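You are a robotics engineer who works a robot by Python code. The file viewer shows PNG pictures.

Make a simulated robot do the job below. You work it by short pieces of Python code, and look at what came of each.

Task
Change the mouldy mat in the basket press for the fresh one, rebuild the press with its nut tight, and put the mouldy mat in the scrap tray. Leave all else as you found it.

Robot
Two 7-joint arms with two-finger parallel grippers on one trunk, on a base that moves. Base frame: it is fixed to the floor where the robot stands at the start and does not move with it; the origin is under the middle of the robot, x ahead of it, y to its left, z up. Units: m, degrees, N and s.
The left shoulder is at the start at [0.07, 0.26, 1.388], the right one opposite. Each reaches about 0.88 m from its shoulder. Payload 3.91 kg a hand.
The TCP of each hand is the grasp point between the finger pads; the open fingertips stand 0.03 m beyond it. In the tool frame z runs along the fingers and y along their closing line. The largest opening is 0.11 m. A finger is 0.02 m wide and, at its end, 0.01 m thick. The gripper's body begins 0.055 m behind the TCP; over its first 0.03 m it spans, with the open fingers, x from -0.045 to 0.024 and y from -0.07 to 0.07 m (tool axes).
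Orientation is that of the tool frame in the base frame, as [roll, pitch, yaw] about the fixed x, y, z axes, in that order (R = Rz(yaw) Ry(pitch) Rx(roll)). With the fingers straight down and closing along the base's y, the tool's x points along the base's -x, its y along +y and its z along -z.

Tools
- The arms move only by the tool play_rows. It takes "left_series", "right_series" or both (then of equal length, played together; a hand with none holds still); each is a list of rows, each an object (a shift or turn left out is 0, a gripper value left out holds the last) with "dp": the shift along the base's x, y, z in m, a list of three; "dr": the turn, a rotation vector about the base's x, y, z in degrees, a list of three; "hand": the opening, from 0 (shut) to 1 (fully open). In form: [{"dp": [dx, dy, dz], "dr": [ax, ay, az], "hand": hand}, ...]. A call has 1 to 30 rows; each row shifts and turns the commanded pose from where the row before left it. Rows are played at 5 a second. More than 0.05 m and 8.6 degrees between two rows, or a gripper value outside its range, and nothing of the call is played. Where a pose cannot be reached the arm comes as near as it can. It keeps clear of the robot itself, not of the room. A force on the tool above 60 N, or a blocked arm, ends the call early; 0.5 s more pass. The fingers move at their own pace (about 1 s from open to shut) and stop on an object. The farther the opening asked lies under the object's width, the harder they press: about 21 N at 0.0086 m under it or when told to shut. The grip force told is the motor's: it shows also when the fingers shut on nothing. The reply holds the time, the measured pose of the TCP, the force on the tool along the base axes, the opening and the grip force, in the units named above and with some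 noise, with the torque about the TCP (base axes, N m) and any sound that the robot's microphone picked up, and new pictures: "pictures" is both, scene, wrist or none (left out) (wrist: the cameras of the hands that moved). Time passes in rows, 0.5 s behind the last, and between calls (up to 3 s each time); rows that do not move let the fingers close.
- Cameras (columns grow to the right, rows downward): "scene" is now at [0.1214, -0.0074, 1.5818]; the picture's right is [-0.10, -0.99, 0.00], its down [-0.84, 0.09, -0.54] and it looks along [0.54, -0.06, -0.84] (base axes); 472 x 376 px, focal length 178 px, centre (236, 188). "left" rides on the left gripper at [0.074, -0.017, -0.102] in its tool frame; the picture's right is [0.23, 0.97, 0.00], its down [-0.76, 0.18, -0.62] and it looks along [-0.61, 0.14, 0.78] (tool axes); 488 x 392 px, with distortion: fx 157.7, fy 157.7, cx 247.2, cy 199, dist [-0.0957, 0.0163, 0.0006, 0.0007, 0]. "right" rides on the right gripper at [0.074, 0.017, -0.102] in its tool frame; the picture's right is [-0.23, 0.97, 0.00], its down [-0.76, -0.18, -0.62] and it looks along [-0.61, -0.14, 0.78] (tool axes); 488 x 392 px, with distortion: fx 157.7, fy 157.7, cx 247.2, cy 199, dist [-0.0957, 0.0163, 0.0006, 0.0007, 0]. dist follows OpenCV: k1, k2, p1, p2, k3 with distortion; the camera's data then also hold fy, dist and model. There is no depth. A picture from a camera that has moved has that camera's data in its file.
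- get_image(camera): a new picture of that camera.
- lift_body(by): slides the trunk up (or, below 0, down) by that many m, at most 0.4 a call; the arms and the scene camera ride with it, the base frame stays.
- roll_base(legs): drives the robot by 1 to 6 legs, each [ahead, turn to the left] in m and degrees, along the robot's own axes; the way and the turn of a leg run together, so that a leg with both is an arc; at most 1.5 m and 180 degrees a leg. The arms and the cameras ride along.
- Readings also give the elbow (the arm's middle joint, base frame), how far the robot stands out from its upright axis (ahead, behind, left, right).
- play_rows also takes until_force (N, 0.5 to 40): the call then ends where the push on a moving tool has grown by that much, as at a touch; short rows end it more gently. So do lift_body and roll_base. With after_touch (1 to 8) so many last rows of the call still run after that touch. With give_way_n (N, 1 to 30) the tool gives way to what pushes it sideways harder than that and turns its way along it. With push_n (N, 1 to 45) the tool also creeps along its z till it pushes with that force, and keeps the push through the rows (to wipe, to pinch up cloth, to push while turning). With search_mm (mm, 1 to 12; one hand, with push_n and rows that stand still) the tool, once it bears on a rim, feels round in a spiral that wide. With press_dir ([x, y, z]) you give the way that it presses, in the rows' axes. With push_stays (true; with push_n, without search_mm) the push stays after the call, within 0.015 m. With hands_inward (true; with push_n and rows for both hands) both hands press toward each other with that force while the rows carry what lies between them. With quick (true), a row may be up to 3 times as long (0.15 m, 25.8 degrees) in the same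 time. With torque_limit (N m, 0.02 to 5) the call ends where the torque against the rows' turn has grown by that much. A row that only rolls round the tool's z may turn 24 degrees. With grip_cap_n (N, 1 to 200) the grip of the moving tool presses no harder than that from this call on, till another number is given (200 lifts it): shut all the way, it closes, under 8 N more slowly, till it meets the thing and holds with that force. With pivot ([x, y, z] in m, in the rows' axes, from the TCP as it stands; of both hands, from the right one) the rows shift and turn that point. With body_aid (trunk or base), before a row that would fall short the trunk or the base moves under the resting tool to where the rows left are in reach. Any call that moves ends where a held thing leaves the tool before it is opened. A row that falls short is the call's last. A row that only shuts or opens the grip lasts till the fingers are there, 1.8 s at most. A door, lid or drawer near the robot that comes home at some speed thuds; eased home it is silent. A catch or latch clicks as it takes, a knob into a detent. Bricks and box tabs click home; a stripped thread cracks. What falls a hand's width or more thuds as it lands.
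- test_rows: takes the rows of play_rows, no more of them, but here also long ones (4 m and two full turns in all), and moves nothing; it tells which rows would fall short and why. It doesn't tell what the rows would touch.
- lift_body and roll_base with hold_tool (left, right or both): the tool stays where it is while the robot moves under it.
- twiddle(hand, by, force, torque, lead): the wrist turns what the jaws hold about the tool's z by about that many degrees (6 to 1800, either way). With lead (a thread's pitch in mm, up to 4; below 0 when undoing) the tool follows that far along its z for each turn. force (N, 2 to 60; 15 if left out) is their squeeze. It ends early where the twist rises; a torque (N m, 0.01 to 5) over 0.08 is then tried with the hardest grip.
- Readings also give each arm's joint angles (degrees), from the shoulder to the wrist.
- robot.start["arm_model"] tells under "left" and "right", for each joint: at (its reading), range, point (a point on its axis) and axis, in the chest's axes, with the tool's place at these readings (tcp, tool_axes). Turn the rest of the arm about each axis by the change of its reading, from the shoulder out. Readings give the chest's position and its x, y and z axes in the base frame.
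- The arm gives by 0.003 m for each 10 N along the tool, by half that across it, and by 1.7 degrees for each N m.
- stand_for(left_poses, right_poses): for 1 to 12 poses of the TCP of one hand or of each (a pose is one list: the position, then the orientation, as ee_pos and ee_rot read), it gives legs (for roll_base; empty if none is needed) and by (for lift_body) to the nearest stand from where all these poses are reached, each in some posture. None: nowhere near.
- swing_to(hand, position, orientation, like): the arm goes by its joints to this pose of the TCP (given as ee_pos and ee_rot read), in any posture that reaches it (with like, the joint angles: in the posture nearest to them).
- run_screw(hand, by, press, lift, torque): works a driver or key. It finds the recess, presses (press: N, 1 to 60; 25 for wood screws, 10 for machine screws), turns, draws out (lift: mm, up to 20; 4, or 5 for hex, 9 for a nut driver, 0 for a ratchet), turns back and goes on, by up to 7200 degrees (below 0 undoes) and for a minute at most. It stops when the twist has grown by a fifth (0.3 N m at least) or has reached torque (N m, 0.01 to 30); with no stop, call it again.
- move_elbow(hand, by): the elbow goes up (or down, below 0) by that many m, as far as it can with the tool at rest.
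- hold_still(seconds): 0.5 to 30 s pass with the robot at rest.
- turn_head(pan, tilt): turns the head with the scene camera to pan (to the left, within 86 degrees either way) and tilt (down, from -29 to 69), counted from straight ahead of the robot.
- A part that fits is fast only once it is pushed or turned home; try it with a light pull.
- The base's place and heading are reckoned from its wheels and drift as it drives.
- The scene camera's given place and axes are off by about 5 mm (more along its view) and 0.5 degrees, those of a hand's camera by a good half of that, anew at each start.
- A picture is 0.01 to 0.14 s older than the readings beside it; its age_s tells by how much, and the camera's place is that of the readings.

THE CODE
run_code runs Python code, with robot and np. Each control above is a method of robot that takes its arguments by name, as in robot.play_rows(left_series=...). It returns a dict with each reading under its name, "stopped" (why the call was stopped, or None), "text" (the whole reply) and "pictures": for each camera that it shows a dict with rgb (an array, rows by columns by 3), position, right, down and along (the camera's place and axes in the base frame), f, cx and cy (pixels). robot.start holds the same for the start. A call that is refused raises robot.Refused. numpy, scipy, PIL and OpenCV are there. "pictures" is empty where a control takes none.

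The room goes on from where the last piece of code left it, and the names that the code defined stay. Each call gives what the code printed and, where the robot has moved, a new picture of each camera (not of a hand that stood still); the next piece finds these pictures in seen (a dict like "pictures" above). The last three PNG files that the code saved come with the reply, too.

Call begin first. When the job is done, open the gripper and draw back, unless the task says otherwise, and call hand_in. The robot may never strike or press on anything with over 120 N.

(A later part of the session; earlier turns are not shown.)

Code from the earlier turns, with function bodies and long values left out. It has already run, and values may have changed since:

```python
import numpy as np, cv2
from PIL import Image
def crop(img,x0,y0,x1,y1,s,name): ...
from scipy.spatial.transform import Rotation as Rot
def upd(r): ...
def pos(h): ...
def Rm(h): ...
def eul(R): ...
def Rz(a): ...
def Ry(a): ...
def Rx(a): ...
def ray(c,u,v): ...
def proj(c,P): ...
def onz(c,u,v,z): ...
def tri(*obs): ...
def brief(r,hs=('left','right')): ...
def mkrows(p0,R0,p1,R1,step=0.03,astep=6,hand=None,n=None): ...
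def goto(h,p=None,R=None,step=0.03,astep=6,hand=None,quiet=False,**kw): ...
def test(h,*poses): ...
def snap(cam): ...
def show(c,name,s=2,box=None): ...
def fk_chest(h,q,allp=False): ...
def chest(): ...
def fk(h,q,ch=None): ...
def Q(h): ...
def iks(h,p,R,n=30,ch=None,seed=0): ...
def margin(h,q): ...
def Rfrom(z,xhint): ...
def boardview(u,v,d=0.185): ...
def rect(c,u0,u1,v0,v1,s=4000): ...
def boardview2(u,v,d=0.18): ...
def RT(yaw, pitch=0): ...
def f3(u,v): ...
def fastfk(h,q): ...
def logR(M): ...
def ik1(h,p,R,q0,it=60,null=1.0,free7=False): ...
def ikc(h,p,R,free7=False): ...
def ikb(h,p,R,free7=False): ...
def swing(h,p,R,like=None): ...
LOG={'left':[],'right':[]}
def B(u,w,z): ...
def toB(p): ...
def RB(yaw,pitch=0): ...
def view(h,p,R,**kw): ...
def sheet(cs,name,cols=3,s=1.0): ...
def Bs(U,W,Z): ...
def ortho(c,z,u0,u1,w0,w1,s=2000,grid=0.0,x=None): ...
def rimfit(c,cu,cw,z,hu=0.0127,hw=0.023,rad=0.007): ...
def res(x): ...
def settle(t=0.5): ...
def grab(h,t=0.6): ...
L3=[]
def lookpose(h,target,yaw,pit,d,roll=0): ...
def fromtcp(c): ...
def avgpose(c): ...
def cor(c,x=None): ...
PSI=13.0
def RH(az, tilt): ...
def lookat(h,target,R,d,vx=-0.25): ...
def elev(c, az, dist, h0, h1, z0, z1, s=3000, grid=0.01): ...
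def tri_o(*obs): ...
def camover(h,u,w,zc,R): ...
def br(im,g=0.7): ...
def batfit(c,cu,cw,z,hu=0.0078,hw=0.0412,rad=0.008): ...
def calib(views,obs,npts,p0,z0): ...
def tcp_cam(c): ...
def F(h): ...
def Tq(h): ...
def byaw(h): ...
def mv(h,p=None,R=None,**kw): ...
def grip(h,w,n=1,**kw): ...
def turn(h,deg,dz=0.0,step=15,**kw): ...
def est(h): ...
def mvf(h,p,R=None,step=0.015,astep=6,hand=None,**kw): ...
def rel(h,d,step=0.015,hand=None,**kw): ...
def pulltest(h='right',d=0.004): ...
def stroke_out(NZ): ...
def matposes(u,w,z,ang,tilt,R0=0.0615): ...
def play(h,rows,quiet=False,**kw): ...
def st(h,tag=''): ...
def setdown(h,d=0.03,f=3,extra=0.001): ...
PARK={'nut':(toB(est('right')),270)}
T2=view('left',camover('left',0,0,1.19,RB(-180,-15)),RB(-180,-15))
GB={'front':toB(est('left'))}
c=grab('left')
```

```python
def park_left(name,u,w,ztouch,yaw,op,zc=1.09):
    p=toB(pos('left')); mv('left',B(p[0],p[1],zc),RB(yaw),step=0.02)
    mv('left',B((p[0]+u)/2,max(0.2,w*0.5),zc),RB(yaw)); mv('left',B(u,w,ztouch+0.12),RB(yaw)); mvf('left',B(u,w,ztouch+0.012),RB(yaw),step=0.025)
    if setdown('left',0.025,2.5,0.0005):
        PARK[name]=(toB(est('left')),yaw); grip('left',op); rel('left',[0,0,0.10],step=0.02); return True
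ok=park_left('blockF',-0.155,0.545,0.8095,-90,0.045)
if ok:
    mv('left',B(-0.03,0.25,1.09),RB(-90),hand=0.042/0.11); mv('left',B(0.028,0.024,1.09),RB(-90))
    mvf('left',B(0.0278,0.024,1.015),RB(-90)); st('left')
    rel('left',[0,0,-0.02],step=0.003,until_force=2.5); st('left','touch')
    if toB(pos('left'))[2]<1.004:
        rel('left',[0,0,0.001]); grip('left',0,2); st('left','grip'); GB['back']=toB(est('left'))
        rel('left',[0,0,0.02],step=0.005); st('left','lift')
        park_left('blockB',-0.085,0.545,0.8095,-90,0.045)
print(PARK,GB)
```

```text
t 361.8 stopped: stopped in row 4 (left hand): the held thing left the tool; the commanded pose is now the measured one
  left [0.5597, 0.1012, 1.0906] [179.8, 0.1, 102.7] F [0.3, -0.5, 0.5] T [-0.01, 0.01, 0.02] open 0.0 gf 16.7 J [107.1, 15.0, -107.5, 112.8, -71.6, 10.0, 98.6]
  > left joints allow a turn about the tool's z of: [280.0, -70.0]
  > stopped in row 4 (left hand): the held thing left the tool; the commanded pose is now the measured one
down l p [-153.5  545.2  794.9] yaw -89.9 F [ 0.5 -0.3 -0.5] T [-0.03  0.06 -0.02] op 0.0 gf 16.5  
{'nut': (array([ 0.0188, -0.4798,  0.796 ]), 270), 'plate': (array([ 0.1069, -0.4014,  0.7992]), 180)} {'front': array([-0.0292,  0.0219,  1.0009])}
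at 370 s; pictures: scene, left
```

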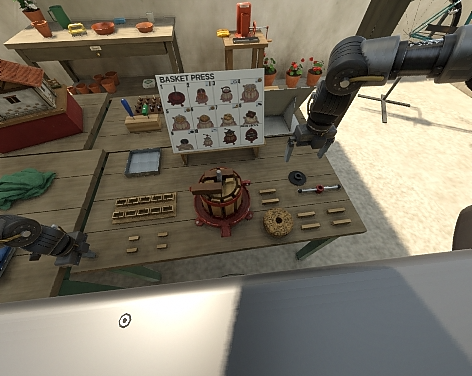

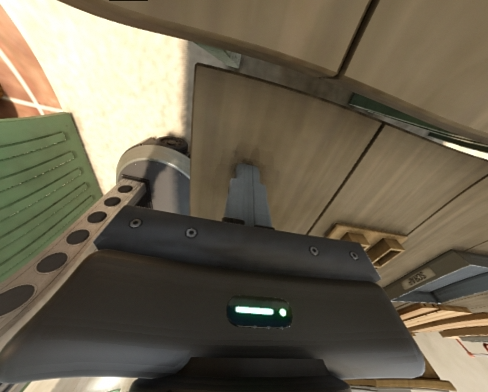

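```python
class Abort(Exception): pass
def play(h,rows,quiet=False,**kw):
    for i in range(0,len(rows),30):
        r=upd(robot.play_rows(**{h+'_series':rows[i:i+30]},**kw))
        if r['stopped']: break
    bad=(r['stopped'] and 'as much as was asked' not in r['stopped']) or 'out of reach' in r['text']
    if not quiet or bad: brief(r,(h,))
    if bad: raise Abort(r['stopped'] or 'out of reach')
    snd=[l for l in r['text'].split('\n') if 'sound' in l or 'heard' in l or 'microphone' in l]
    if snd: print('SOUND',snd)
    return r
rel('left',[0,0,0.15],step=0.03,hand=0.11)
mv('left',B(-0.04,0.25,1.11),RB(-90))
c1=view('left',B(-0.02,0.0,1.11),RB(-90))
c2=view('left',B(-0.05,-0.02,1.11),RB(-180,-15))
Image.fromarray(np.hstack([br(ortho(c1,0.982,-0.11,0.09,-0.09,0.13,3500,0.02)),br(ortho(c2,0.982,-0.11,0.09,-0.09,0.13,3500,0.02))])).save('a.png')
show(c1,'b.png',4,(120,20,380,230))
```

```text
at 381 s; pictures: scene, left, a.png, b.png
```

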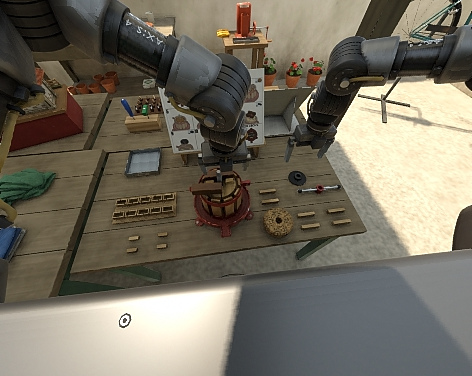

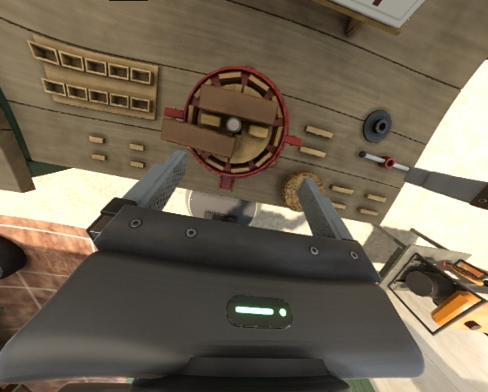

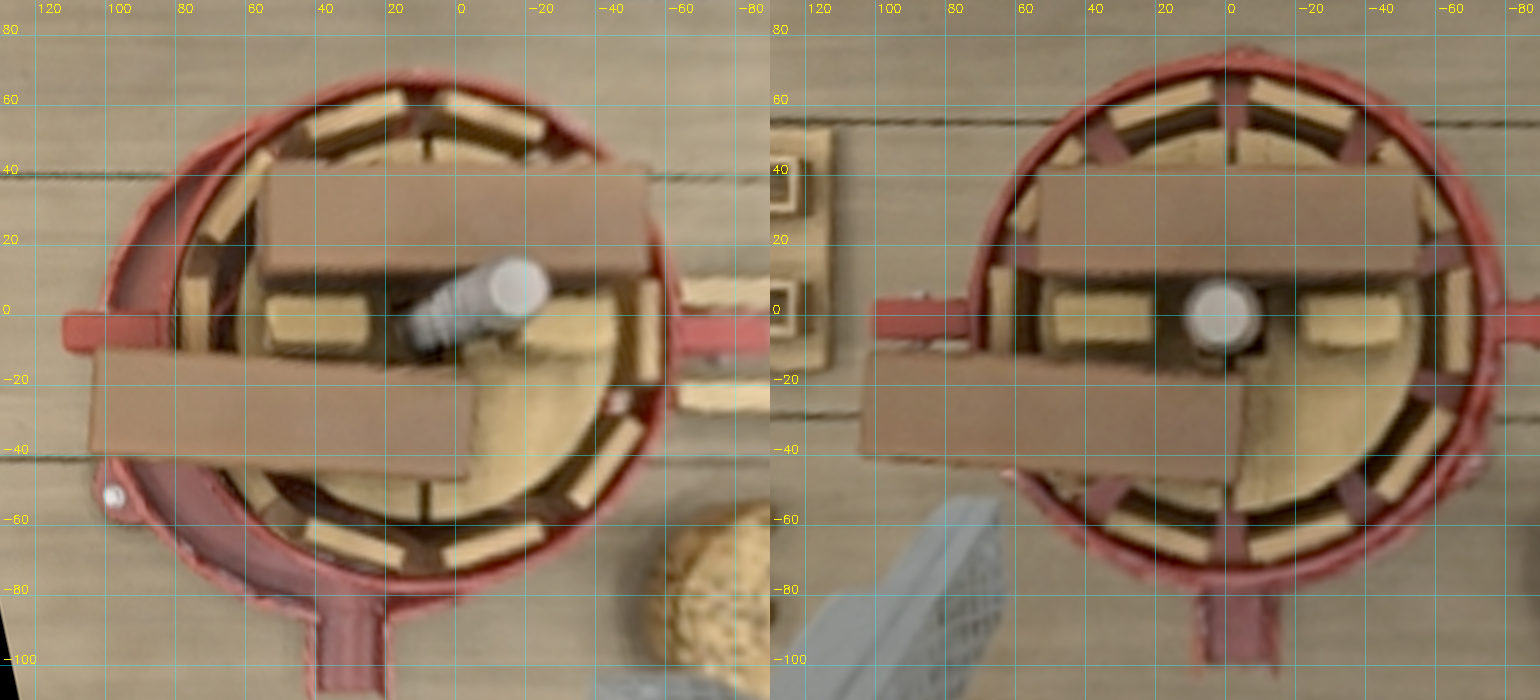

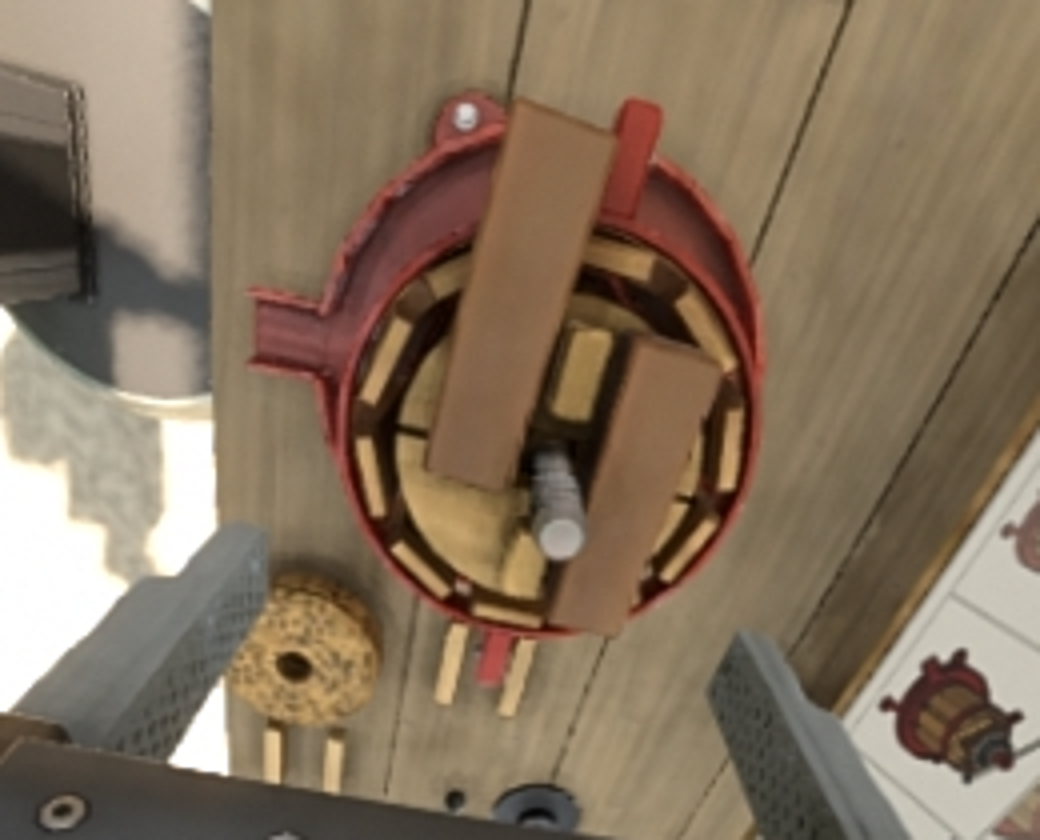

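```python
def overlay(c,lines,box,s=5,g=0.85):
    cc=cor(c); x0,y0,x1,y1=box
    im=br(cv2.resize(c['rgb'][y0:y1,x0:x1],None,fx=s,fy=s,interpolation=cv2.INTER_CUBIC),g).copy()
    for ln in lines:
        col=(0,255,0)
        if isinstance(ln,tuple): ln,col=ln
        ln=np.array(ln); pts=np.vstack([np.linspace(ln[i],ln[i+1],6) for i in range(len(ln)-1)]) if len(ln)<20 else ln
        uv=(proj(cc,pts)-[x0,y0]+0.5)*s-0.5
        cv2.polylines(im,[np.round(uv*8).astype(np.int32)],False,col,1,cv2.LINE_AA,3)
    return im
def boxl(c,half,R=np.eye(3)):
    c=np.array(c);h=np.array(half);L_=[]
    for z in (-1,1): L_.append([c+R@(h*[a,b,z]) for a,b in ((1,1),(1,-1),(-1,-1),(-1,1),(1,1))])
    for a,b in ((1,1),(1,-1),(-1,-1),(-1,1)): L_.append([c+R@(h*[a,b,-1]),c+R@(h*[a,b,1])])
    return L_
def circ(u,w,z,r): 
    t=np.linspace(0,2*np.pi,73); return Bs(u+r*np.cos(t),w+r*np.sin(t),z)
cA=[c for c in LOG['left'] if abs(toB(c['tcp'])[2]-1.0204)<0.002][-1]
cB=[c for c in LOG['left'] if abs(toB(c['tcp'])[2]-1.0234)<0.001][-1]
a=overlay(cB,boxl(B(-0.0285,0.0005,0.967),[0.0155,0.055,0.015],Rz(PSI)),(180,100,320,235))
b=overlay(cA,boxl(B(-0.029,0.0005,0.987),[0.0155,0.055,0.015],Rz(PSI)),(180,100,320,235))
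Image.fromarray(np.hstack([a,b])).save('a.png')
```

```text
at 381 s; pictures: a.png
```

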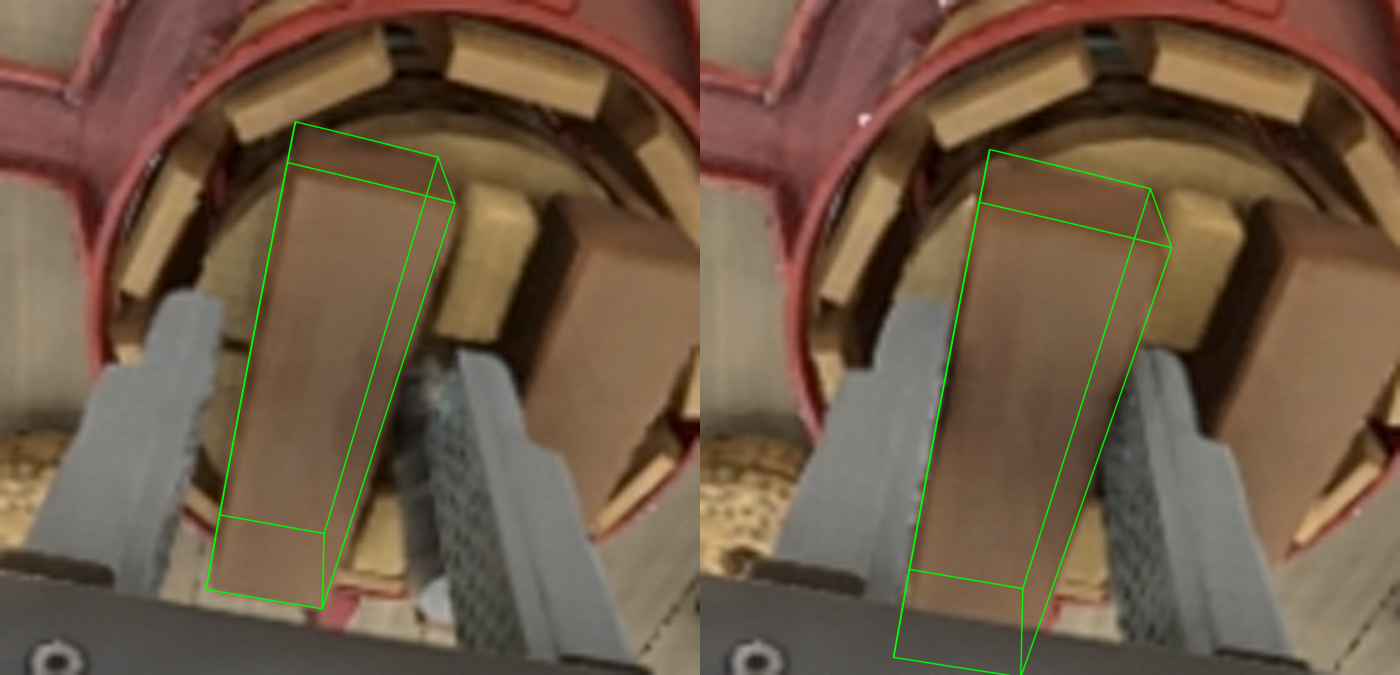

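```python
mv('left',B(-0.028,0.066,1.08),RB(-93.5),hand=0.046/0.11,astep=8)
mvf('left',B(-0.0277,0.066,1.02),RB(-93.5)); st('left')
rel('left',[0,0,-0.034],step=0.004,until_force=2.5); st('left','down')
grip('left',0,2); st('left','grip')
rel('left',[0,0,0.006],step=0.003); st('left','lift')
ca=grab('left'); settle(6); st('left'); cb=grab('left')
g=[cv2.resize(c['rgb'][100:235,180:320],None,fx=5,fy=5,interpolation=cv2.INTER_CUBIC) for c in (ca,cb)]
Image.fromarray(np.hstack(g)).save('a.png')
```

```text
l p [ -26.5   65.6 1020.4] yaw -93.4 F [ 0.1  0.6 -0.1] T [0.02 0.01 0.03] op 0.0465 gf 0.0  
down l p [-25.8  67.5 986.5] yaw -93.4 F [-0.4  0.1  0.8] T [ 0.03  0.02 -0.02] op 0.0465 gf 0.0  
grip l p [-26.   67.7 986.4] yaw -93.4 F [ 0.9 -0.5  0.6] T [-0.01  0.03 -0.02] op 0.0318 gf 21.2  
lift l p [-27.4  67.  994.1] yaw -93.4 F [ 0.  -0.7 -1. ] T [ 0.01 -0.02 -0.03] op 0.0318 gf 20.9  
 l p [-26.1  66.8 993.2] yaw -93.4 F [-0.5 -0.3 -0.3] T [-0.    0.03  0.01] op 0.0318 gf 21.3
at 397 s; pictures: scene, left, a.png
```

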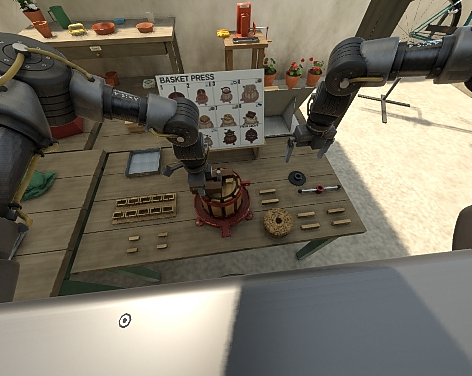

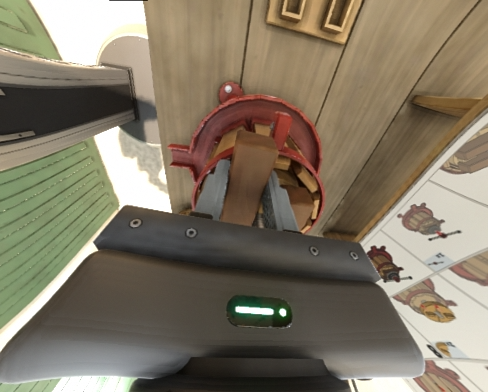

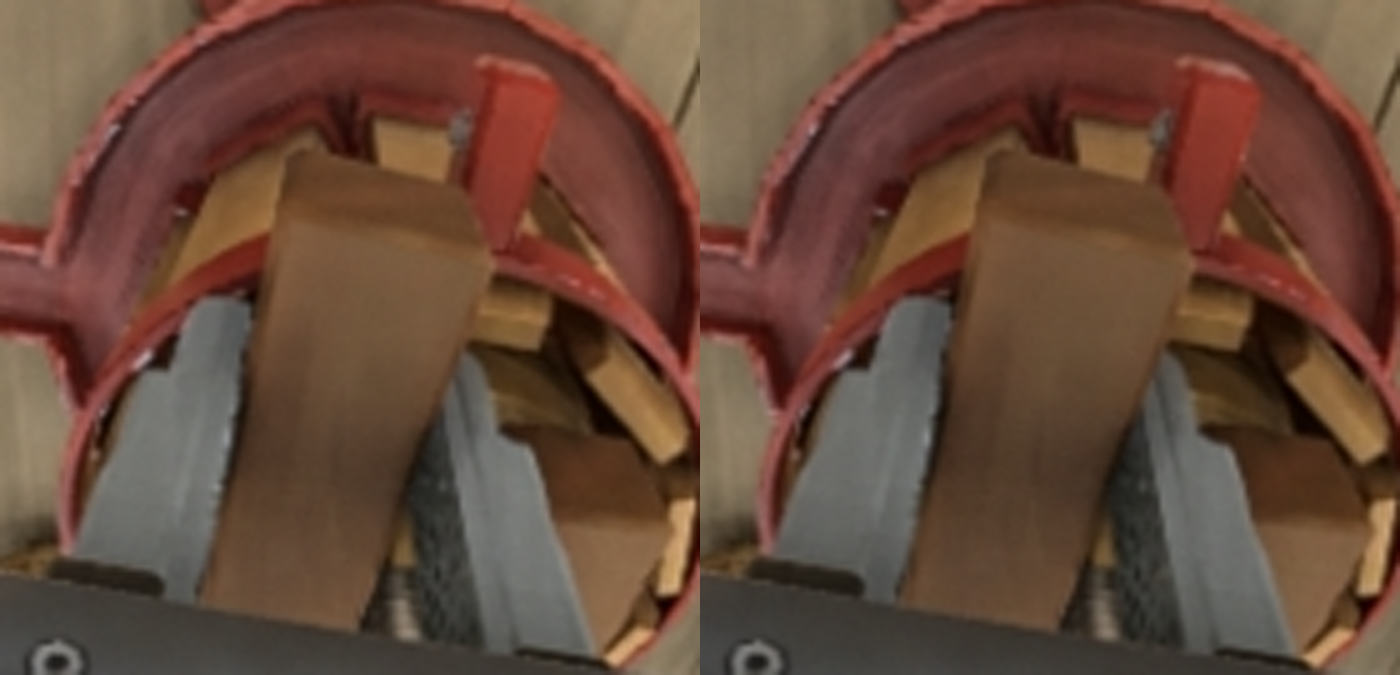

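```python
def mkrows(p0,R0,p1,R1,step=0.03,astep=6,hand=None,n=None):
    dp=np.array(p1)-p0; rv=Rot.from_matrix(R1@R0.T).as_rotvec(degrees=True)
    if n is None:
        n=int(max(1,np.ceil(np.linalg.norm(dp)/step),np.ceil(np.linalg.norm(rv)/astep)))
        wts=np.array([1/3,2/3]+[1]*(n-2)+[2/3,1/3]) if n>=2 else np.ones(1)
    else: wts=np.ones(n)
    wts=wts/wts.sum()
    rows=[{'dp':(dp*k).tolist(),'dr':(rv*k).tolist()} for k in wts]
    if hand is not None:
        for r in rows: r['hand']=hand
    return rows
rel('left',[0,0,0.018],step=0.005)
mv('left',B(-0.06,0.22,1.01),RB(-90),step=0.02); mv('left',B(-0.12,0.40,0.88),RB(-90),step=0.02); mv('left',B(-0.155,0.545,0.85),RB(-90),step=0.02); st('left')
mvf('left',B(-0.155,0.545,0.806),RB(-90))
if setdown('left',0.02,2.5,0.0005):
    PARK['blockF']=(toB(est('left')),-90); grip('left',0.048); rel('left',[0,0,0.08],step=0.02)
c=grab('left')
```

```text
l p [-153.7  545.1  850. ] yaw -90.0 F [-1.   0.  -1.7] T [ 0.   -0.04 -0.02] op 0.0317 gf 21.0  
down l p [-155.7  545.   801.1] yaw -90.0 F [ 0.6 -0.5 -1.1] T [-0.02 -0.03  0.02] op 0.0317 gf 21.1 TOUCH 
seat l p [-155.7  545.   800.7] yaw -90.0 F [ 0.3 -0.2 -1.4] T [-0.02 -0.06  0.01] op 0.0317 gf 21.2
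at 412 s; pictures: scene, left
```

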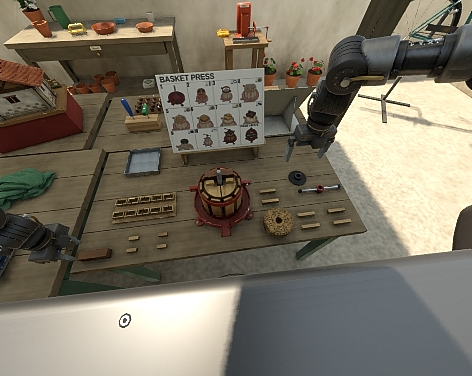

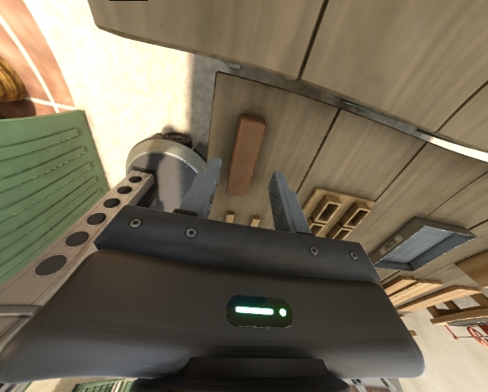

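```python
Image.fromarray(br(ortho(c,0.792,-0.21,-0.10,0.45,0.61,4000,0.01))).save('b.png')
mvf('left',B(-0.155,0.545,0.796),RB(-90)); grip('left',0,2); st('left','grip')
ims=[grab('left')]
rel('left',[0,0,0.012],step=0.005); ims.append(grab('left'))
for k in range(2):
    mv('left',B(-0.08,0.545,0.81),RB(-90),step=0.02); mv('left',B(-0.155,0.545,0.81),RB(-90),step=0.02)
ims.append(grab('left')); st('left')
setdown('left',0.02,2.5,0.0005); ims.append(grab('left'))
Image.fromarray(np.hstack([cv2.resize(c['rgb'][100:235,205:295],None,fx=4,fy=4,interpolation=cv2.INTER_CUBIC) for c in ims])).save('a.png')
```

```text
grip l p [-154.1  542.4  797.9] yaw -90.0 F [0.  0.1 0.3] T [ 0.   -0.04  0.  ] op 0.031 gf 21.1  
 l p [-153.7  544.2  808.9] yaw -90.0 F [-0.3  0.3 -0.5] T [ 0.04 -0.01  0.01] op 0.031 gf 21.4  
down l p [-154.6  544.7  796.7] yaw -90.0 F [-0.9  0.3  0.4] T [0.02 0.01 0.04] op 0.031 gf 20.8 TOUCH 
seat l p [-154.6  544.7  796.7] yaw -90.0 F [ 0.5 -0.7  0.5] T [-0.   -0.01  0.04] op 0.031 gf 21.0
at 427 s; pictures: scene, left, b.png, a.png
```

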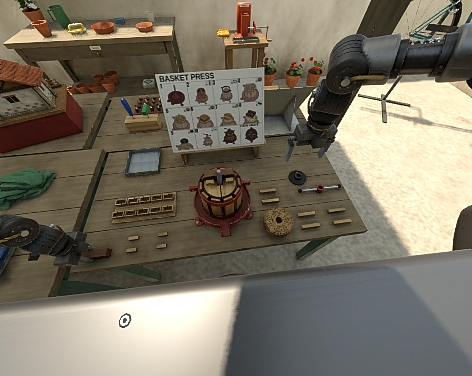

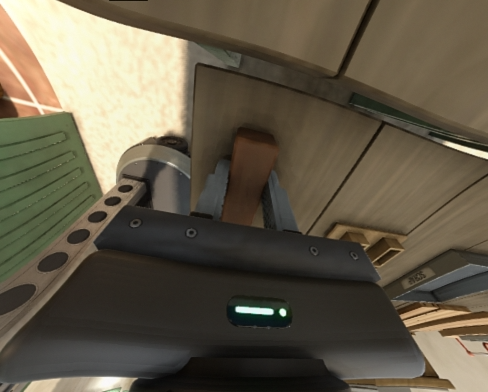

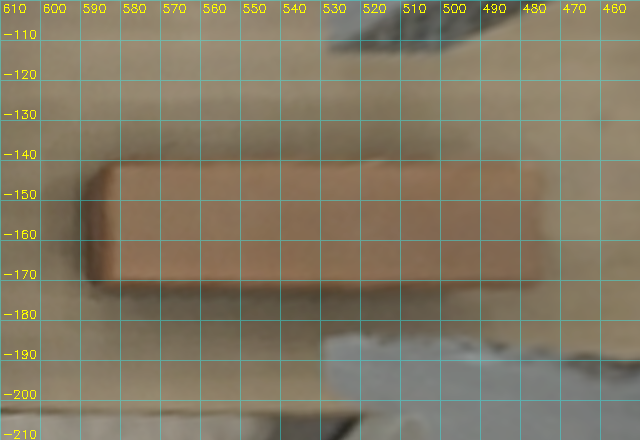

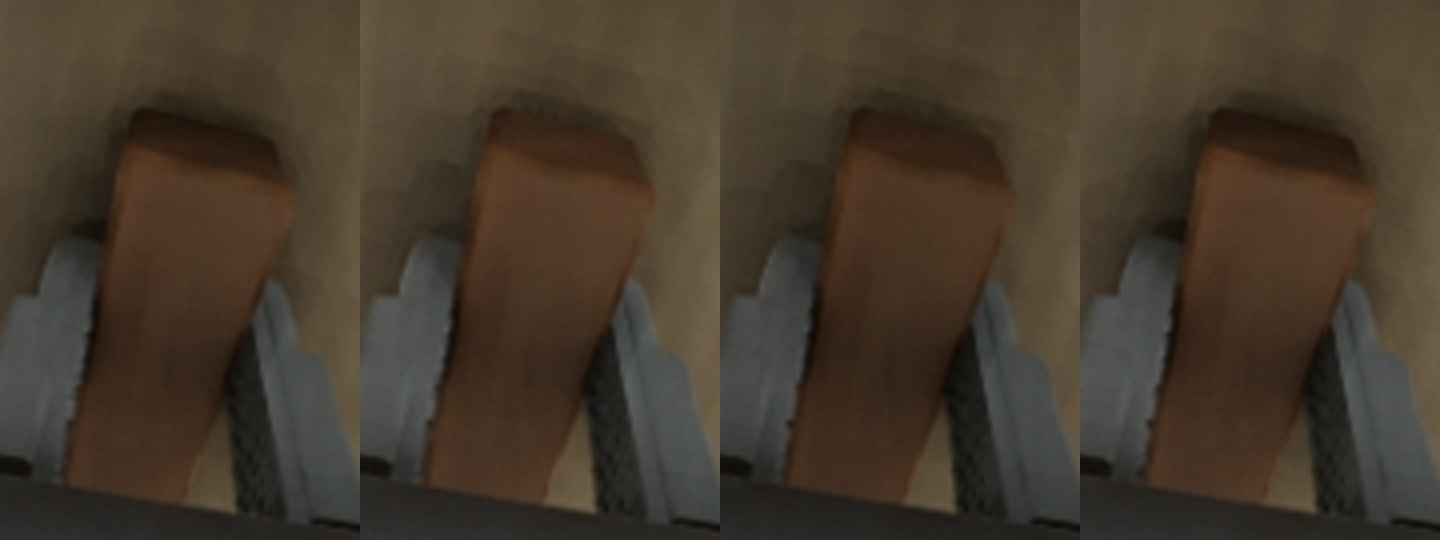

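```python
ims=[]
try:
  for depth,off in ((0.016,0.0),(0.011,0.022)):
    grip('left',0.045); mvf('left',B(-0.155,0.529+off,0.761+0.030-depth+0.03+0.001),RB(-90)); grip('left',0,2); st('left','grip')
    ims.append(grab('left')); rel('left',[0,0,0.006],step=0.005)
    for k in range(2):
        rel('left',[0.06,0,0],step=0.03); rel('left',[-0.06,0,0],step=0.03)
    rel('left',[0,-0.03,0],step=0.03); rel('left',[0,0.03,0],step=0.03)
    ims.append(grab('left')); st('left'); setdown('left',0.012,2.5,0)
except Abort as e: print('abort',e); ims.append(grab('left'))
Image.fromarray(br(np.hstack([cv2.resize(c['rgb'][100:235,205:295],None,fx=4,fy=4,interpolation=cv2.INTER_CUBIC) for c in ims]))).save('a.png')
```

```text
grip l p [-154.4  529.1  806.4] yaw -89.8 F [-0.8 -0.2 -0.1] T [ 0.02 -0.    0.01] op 0.0316 gf 20.6  
 l p [-153.8  527.7  812.7] yaw -89.8 F [ 0.1 -0.1  0.1] T [-0.02  0.    0.04] op 0.0316 gf 21.2  
down l p [-153.9  528.7  806.9] yaw -89.8 F [-0.3  0.2  0.6] T [-0.01 -0.03 -0.04] op 0.0316 gf 21.5 TOUCH 
grip l p [-154.4  552.2  811.8] yaw -90.3 F [0.  0.  0.7] T [-0.01  0.    0.  ] op 0.0316 gf 21.7  
 l p [-153.   555.   816.3] yaw -90.3 F [ 0.4  1.  -0.3] T [-0.   -0.01  0.01] op 0.0316 gf 21.4  
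down l p [-154.9  552.9  810.7] yaw -90.3 F [ 0.1  0.5 -0.7] T [ 0.05  0.01 -0.02] op 0.0316 gf 20.4 TOUCH
at 450 s; pictures: scene, left, a.png
```

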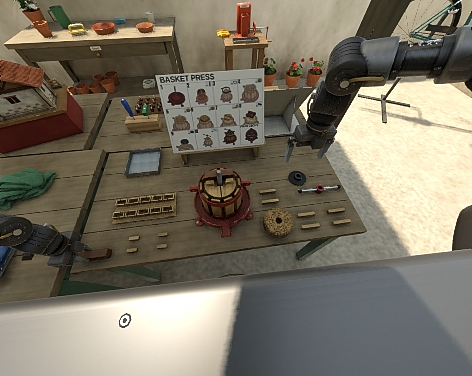

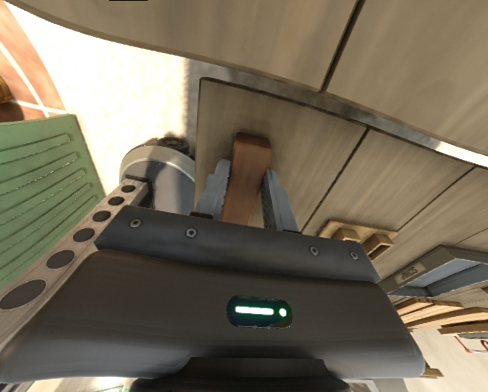

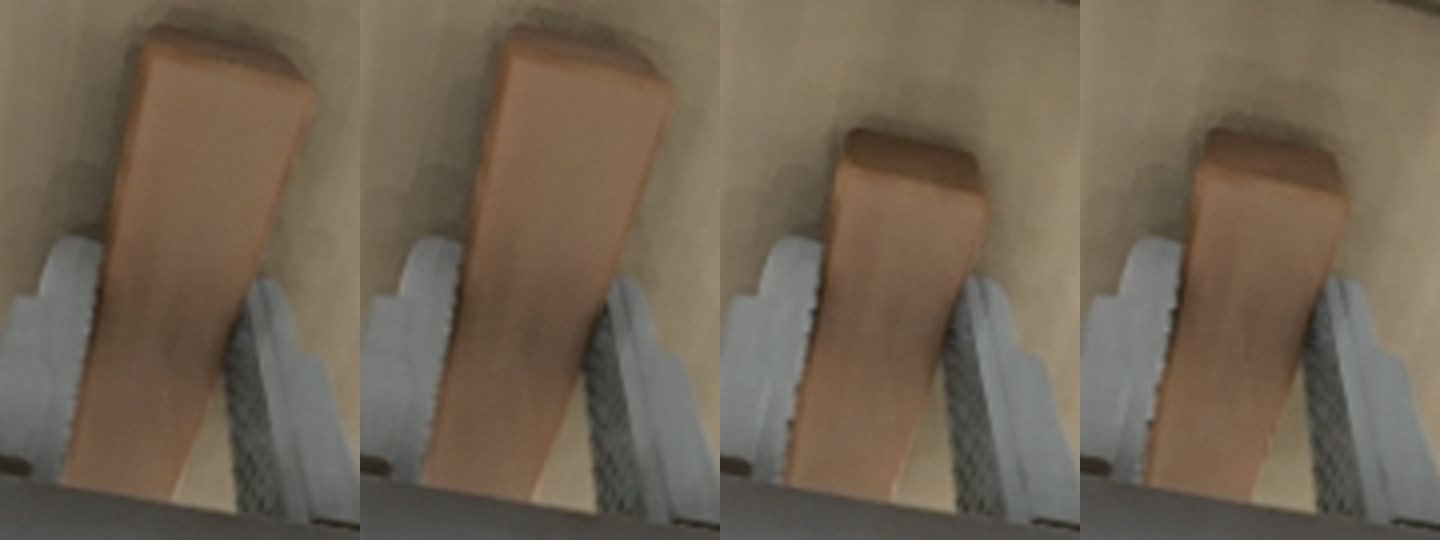

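```python
PARK['blockF']=(toB(est('left')),-90)
grip('left',0.046); rel('left',[0,0,0.08],step=0.02)
mv('left',B(-0.03,0.25,1.08),RB(-90),hand=0.042/0.11); mv('left',B(0.028,0.024,1.08),RB(-90))
mvf('left',B(0.0278,0.024,1.015),RB(-90)); st('left')
rel('left',[0,0,-0.02],step=0.003,until_force=3); st('left','touch')
assert abs(toB(pos('left'))[2]-1.000)<0.004
rel('left',[0,0,0.001]); grip('left',0,2); st('left','grip')
rel('left',[0,0,0.002]); rel('left',[0,0.042,0],step=0.008); st('left','slid'); rel('left',[0,0,-0.002]); st('left')
grip('left',0.044); rel('left',[0,0,-0.015],step=0.004,until_force=3); st('left','deep')
grip('left',0,2); st('left','grip'); rel('left',[0,0,0.024],step=0.005); st('left')
c=grab('left')
```

```text
l p [  28.4   24.8 1016.6] yaw -89.7 F [-0.6 -0.8  0.8] T [-0.02 -0.03  0.  ] op 0.0423 gf 0.1  
touch l p [  28.3   23.7 1000.2] yaw -89.7 F [ 0.3  0.4 -0.3] T [0.01 0.02 0.  ] op 0.0423 gf 0.1 TOUCH 
grip l p [  28.9   23.7 1001.5] yaw -89.7 F [-0.7 -0.   0.2] T [ 0.02  0.04 -0.01] op 0.0312 gf 20.5  
slid l p [  28.    66.1 1000.7] yaw -89.7 F [ 0.1 -0.2  0.4] T [0.03 0.03 0.01] op 0.0312 gf 21.2  
 l p [  29.3   65.5 1000.2] yaw -89.6 F [1.5 0.3 3.8] T [ 0.01 -0.02 -0.01] op 0.0312 gf 21.0  
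deep l p [ 27.6  65.3 984.7] yaw -89.6 F [-0.1  0.2 -0.3] T [ 0.02  0.01 -0.02] op 0.0443 gf 0.0  
grip l p [ 27.8  65.1 984.6] yaw -89.6 F [-0.  -0.5  0.4] T [ 0.02 -0.    0.01] op 0.0315 gf 21.4  
 l p [  27.5   64.8 1010.7] yaw -89.6 F [-0.1 -0.8 -1. ] T [ 0.06 -0.   -0.02] op 0.0315 gf 21.4
at 470 s; pictures: scene, left
```

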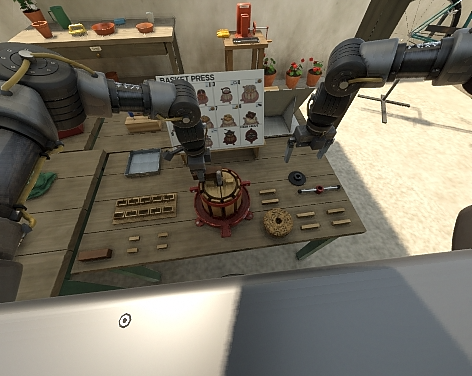

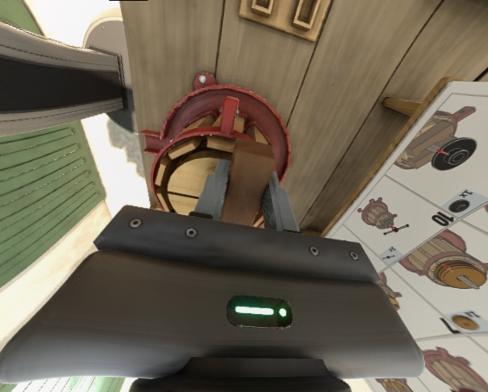

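```python
mv('left',B(0.0,0.22,1.01),RB(-90),step=0.02); mv('left',B(-0.06,0.40,0.88),RB(-90),step=0.02); mv('left',B(-0.085,0.552,0.85),RB(-90),step=0.02); st('left')
mvf('left',B(-0.085,0.552,0.803),RB(-90))
if setdown('left',0.015,3.5,0.0005):
    PARK['blockB']=(toB(est('left')),-90); grip('left',0.046); rel('left',[0,0,0.08],step=0.02)
    mv('left',B(-0.02,0.25,1.10),RB(-150),astep=8,hand=1)
    T3=view('left',camover('left',0,0,1.19,RB(-180,-15)),RB(-180,-15))
    Image.fromarray(np.hstack([br(ortho(T3,0.952,-0.09,0.09,-0.09,0.09,4400,0.01),0.9),br(ortho(T3,0.944,-0.09,0.09,-0.12,0.12,4400,0.01),0.9)])).save('a.png')
```

```text
l p [-84.7 552.  848.6] yaw -89.8 F [ 0.4  0.6 -1.3] T [ 0.04 -0.02 -0.02] op 0.0315 gf 21.2  
down l p [-85.2 551.6 792. ] yaw -89.8 F [-0.  -0.1  0.2] T [-0.01  0.   -0.02] op 0.0315 gf 21.4 TOUCH 
seat l p [-85.2 551.6 792. ] yaw -89.8 F [0.9 0.6 1.4] T [-0.03 -0.   -0.01] op 0.0315 gf 20.4
at 490 s; pictures: scene, left, a.png
```

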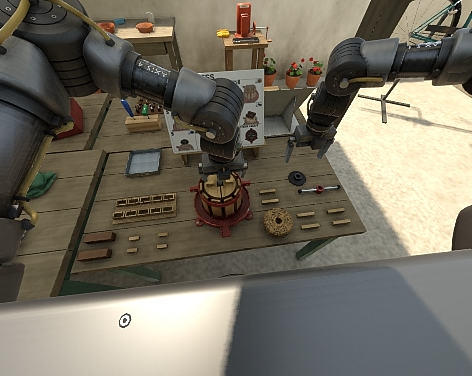

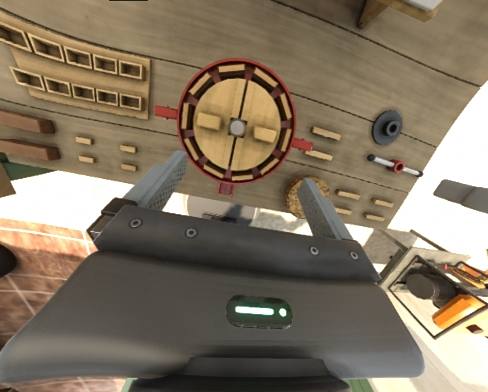

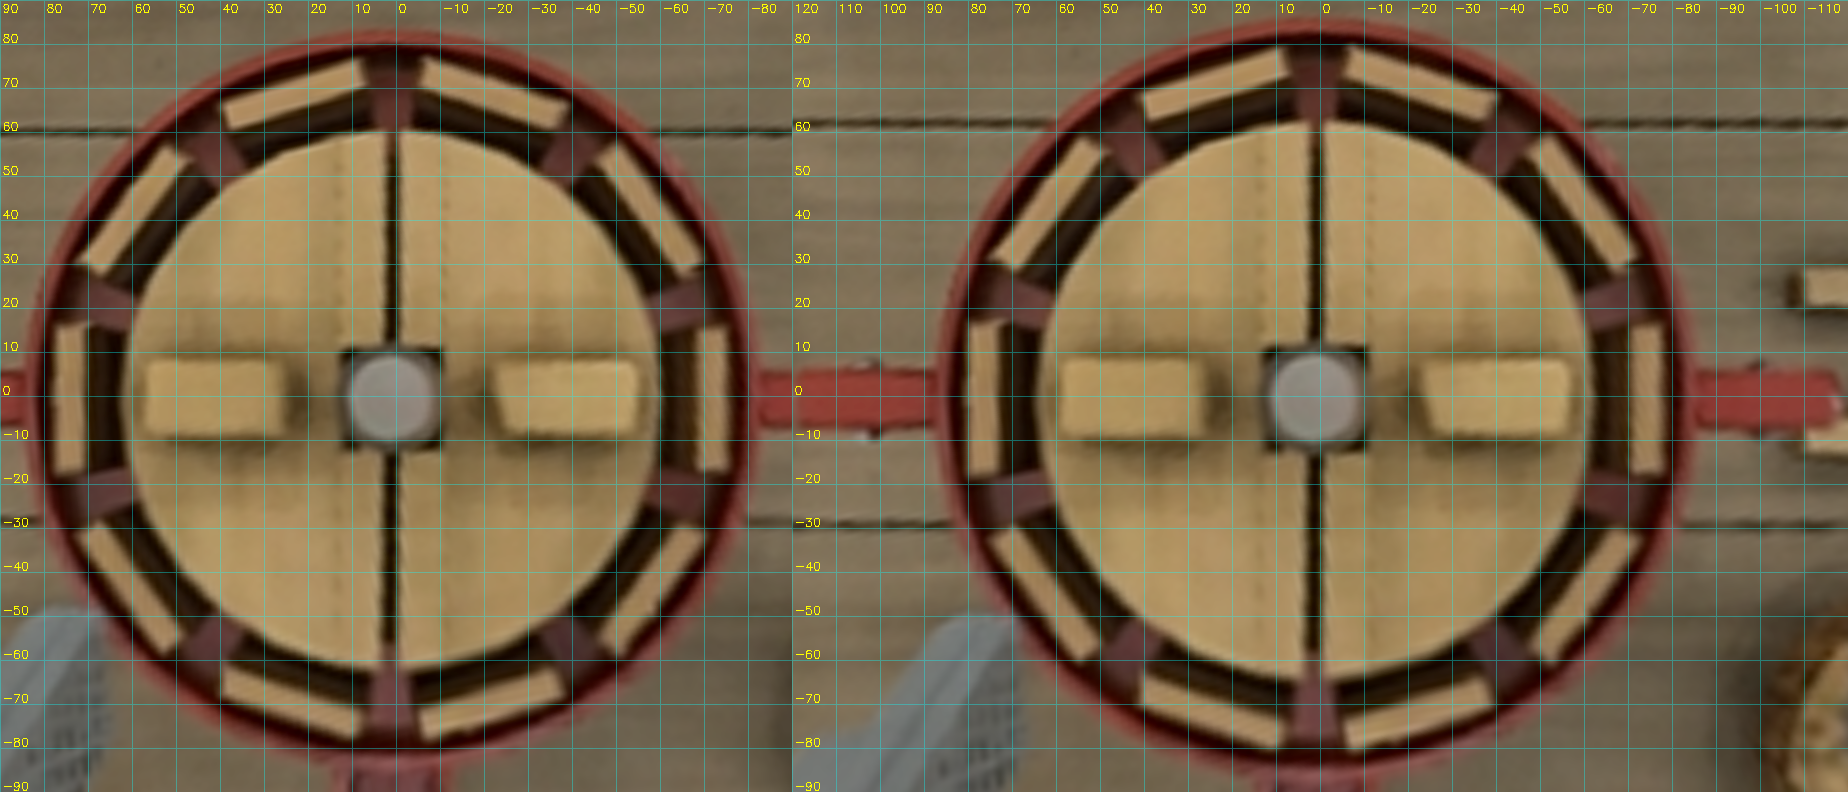

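```python
mv('left',B(0,0.034,1.09),RB(-90),hand=0.036/0.11,astep=8)
mvf('left',B(0,0.034,1.005),RB(-90)); st('left')
rel('left',[0,0,-0.028],step=0.003,until_force=3); st('left','touch')
assert abs(toB(pos('left'))[2]-0.982)<0.004
rel('left',[0,0,0.001]); grip('left',0,2); st('left','grip'); GB['halfL']=toB(est('left'))
HL0=grab('left')
rel('left',[0,0,0.028],step=0.004,until_force=6); st('left','lift')
mv('left',B(-0.0,0.10,1.012),RB(-90),step=0.015)
mv('left',B(-0.03,0.21,1.0),RB(-90),step=0.02); mv('left',B(-0.10,0.33,0.88),RB(-90),step=0.02); mv('left',B(-0.131,0.395,0.86),RB(-90),step=0.02); st('left')
mvf('left',B(-0.131,0.395,0.836),RB(-90))
if setdown('left',0.02,3.5,0.0005):
    PARK['halfL']=(toB(est('left')),-90); HL1=grab('left'); grip('left',0.036); rel('left',[0,0,0.08],step=0.02)
c=grab('left'); sheet([HL0,HL1],'a.png',2,1.5)
```

```text
l p [  -0.1   36.2 1004.5] yaw -89.8 F [-0.5 -0.2 -0.2] T [ 0.01 -0.02 -0.01] op 0.0364 gf 0.1  
touch l p [ -0.7  36.4 981.8] yaw -89.8 F [-0.8  0.4  0.4] T [-0.02  0.   -0.02] op 0.0364 gf 0.1 TOUCH 
grip l p [  0.1  36.2 983.4] yaw -89.8 F [ 0.3  0.3 -0.8] T [ 0.01 -0.01  0.01] op 0.0154 gf 21.1  
lift l p [   1.8   36.2 1012. ] yaw -89.8 F [-0.9 -1.  -1.2] T [-0.01 -0.02  0.  ] op 0.0154 gf 21.5  
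 l p [-132.2  394.8  859.8] yaw -90.3 F [-0.4 -0.7 -0.2] T [-0.01  0.01  0.  ] op 0.0154 gf 21.0  
down l p [-130.6  396.1  825.1] yaw -89.8 F [ 0.  -1.1 -1.7] T [-0.01  0.    0.01] op 0.0154 gf 21.5 TOUCH 
seat l p [-131.6  397.4  823.9] yaw -89.7 F [ 0.7  0.  -1. ] T [ 0.    0.01 -0.03] op 0.0154 gf 21.1
at 517 s; pictures: scene, left, a.png
```

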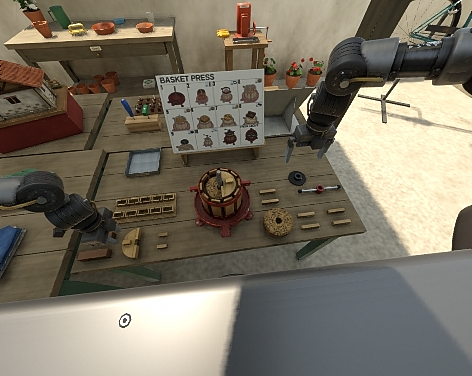

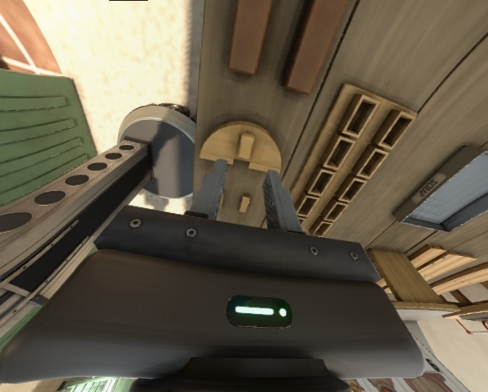

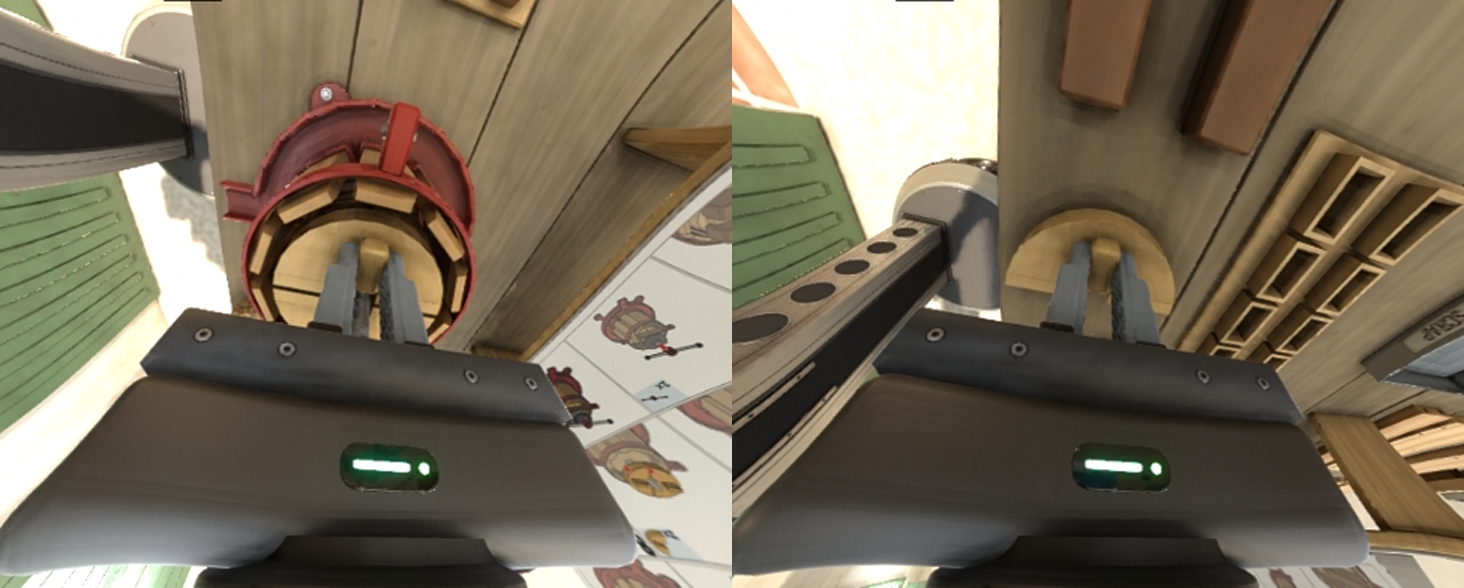

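```python
mv('left',B(-0.05,0.33,1.08),RB(-90),hand=1)
mv('right',B(0,-0.20,1.09),RB(90),hand=0.036/0.11,astep=8); mv('right',B(0,-0.034,1.09),RB(90))
mvf('right',B(0,-0.034,1.005),RB(90)); st('right')
rel('right',[0,0,-0.028],step=0.003,until_force=3); st('right','touch')
assert abs(toB(pos('right'))[2]-0.982)<0.004
rel('right',[0,0,0.001]); grip('right',0,2); st('right','grip'); GB['halfR']=toB(est('right'))
HR0=grab('right')
rel('right',[0,0,0.028],step=0.004,until_force=6); st('right','lift')
mv('right',B(-0.0,-0.10,1.012),RB(90),step=0.015)
mv('right',B(-0.03,-0.21,1.0),RB(90),step=0.02); mv('right',B(-0.10,-0.33,0.90),RB(90),step=0.02); mv('right',B(-0.131,-0.385,0.87),RB(90),step=0.02); st('right')
mvf('right',B(-0.131,-0.385,0.836),RB(90))
if setdown('right',0.02,3.5,0.0005):
    PARK['halfR']=(toB(est('right')),90); HR1=grab('right'); grip('right',0.036); rel('right',[0,0,0.08],step=0.02)
c=grab('right'); sheet([HR0,HR1],'a.png',2,1.5); print(GB,PARK)
```

```text
r p [  -0.3  -33.9 1005.7] yaw 90.5 F [-0.3 -0.4 -0.2] T [-0.01 -0.02  0.  ] op 0.0357 gf 0.1  
touch r p [ -1.1 -35.4 982. ] yaw 90.5 F [0.4 1.  0.5] T [-0.03  0.02  0.  ] op 0.0355 gf 0.3 TOUCH 
grip r p [ -0.4 -34.  983. ] yaw 90.5 F [-0.  -0.5  0.1] T [-0.03  0.05 -0.04] op 0.0151 gf 21.2  
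lift r p [  -1.7  -34.8 1012.1] yaw 90.5 F [-0.4  0.3 -0.3] T [-0.01  0.01 -0.02] op 0.0151 gf 20.9  
 r p [-133.3 -383.6  872.5] yaw 89.8 F [ 0.8 -0.2 -0.9] T [ 0.01 -0.02 -0.04] op 0.0151 gf 20.7  
down r p [-129.8 -385.7  832.9] yaw 90.3 F [-0.  -0.9 -0.2] T [ 0.02 -0.    0.02] op 0.0151 gf 20.9 TOUCH 
seat r p [-130.2 -385.5  832.9] yaw 90.3 F [-0.6  0.9 -1. ] T [0.03 0.   0.04] op 0.0151 gf 20.5  
{'front': array([-0.0292,  0.0219,  1.0009]), 'halfL': array([0.0002, 0.0357, 0.9833]), 'halfR': array([-0.0002, -0.034 ,  0.9828])} {'nut': (array([ 0.0188, -0.4798,  0.796 ]), 270), 'plate': (array([ 0.1069, -0.4014,  0.7992]), 180), 'blockF': (array([-0.1551,  0.5531,  0.8109]), -90), 'blockB': (array([-0.0858,  0.5511,  0.7927]), -90), 'halfL': (array([-0.1317,  0.397 ,  0.8236]), -90), 'halfR': (array([-0.1303, -0.3854,  0.8329]), 90)}
at 547 s; pictures: scene, right, left, a.png
```

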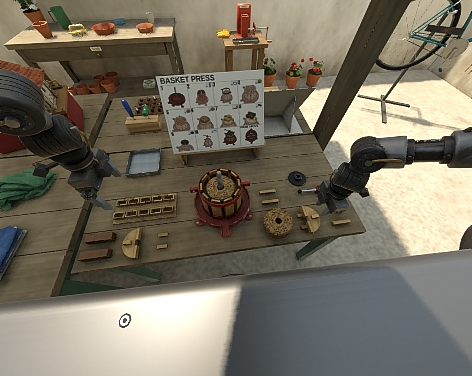

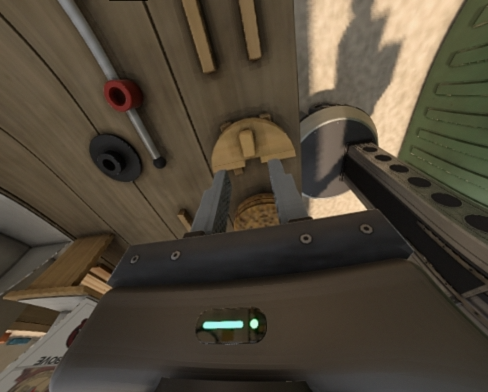

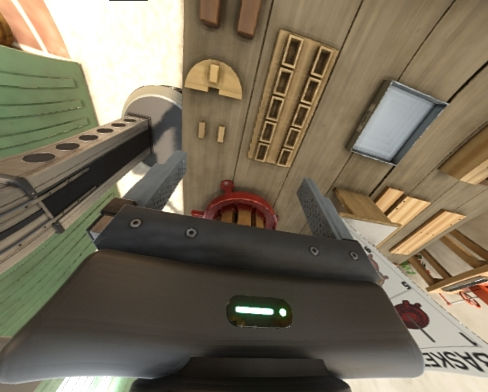

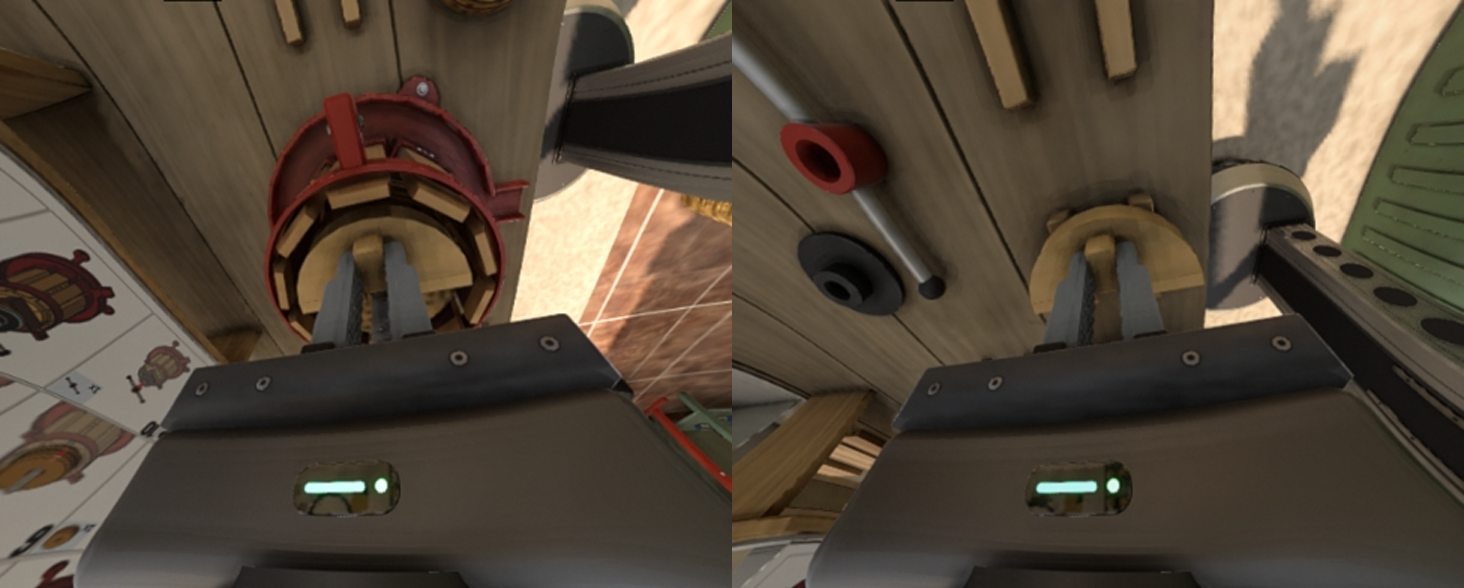

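```python
mv('right',B(-0.05,-0.30,1.06),RB(90),hand=1)
c1=view('left',B(0.0,0.06,1.07),RB(-90))
c2=view('left',B(0.0,0.10,1.02),RB(-90))
a=br(ortho(c1,0.93,-0.09,0.09,-0.09,0.125,4000,0.01),0.9); b=br(ortho(c2,0.944,-0.09,0.09,-0.09,0.125,4000,0.01),0.9)
Image.fromarray(np.hstack([a,b])).save('a.png')
sheet([cv2.resize(c['rgb'][40:240,150:350],None,fx=4,fy=4,interpolation=cv2.INTER_CUBIC) for c in (c1,c2)],'b.png',2)
```

```text
at 554 s; pictures: scene, right, left, a.png, b.png
```

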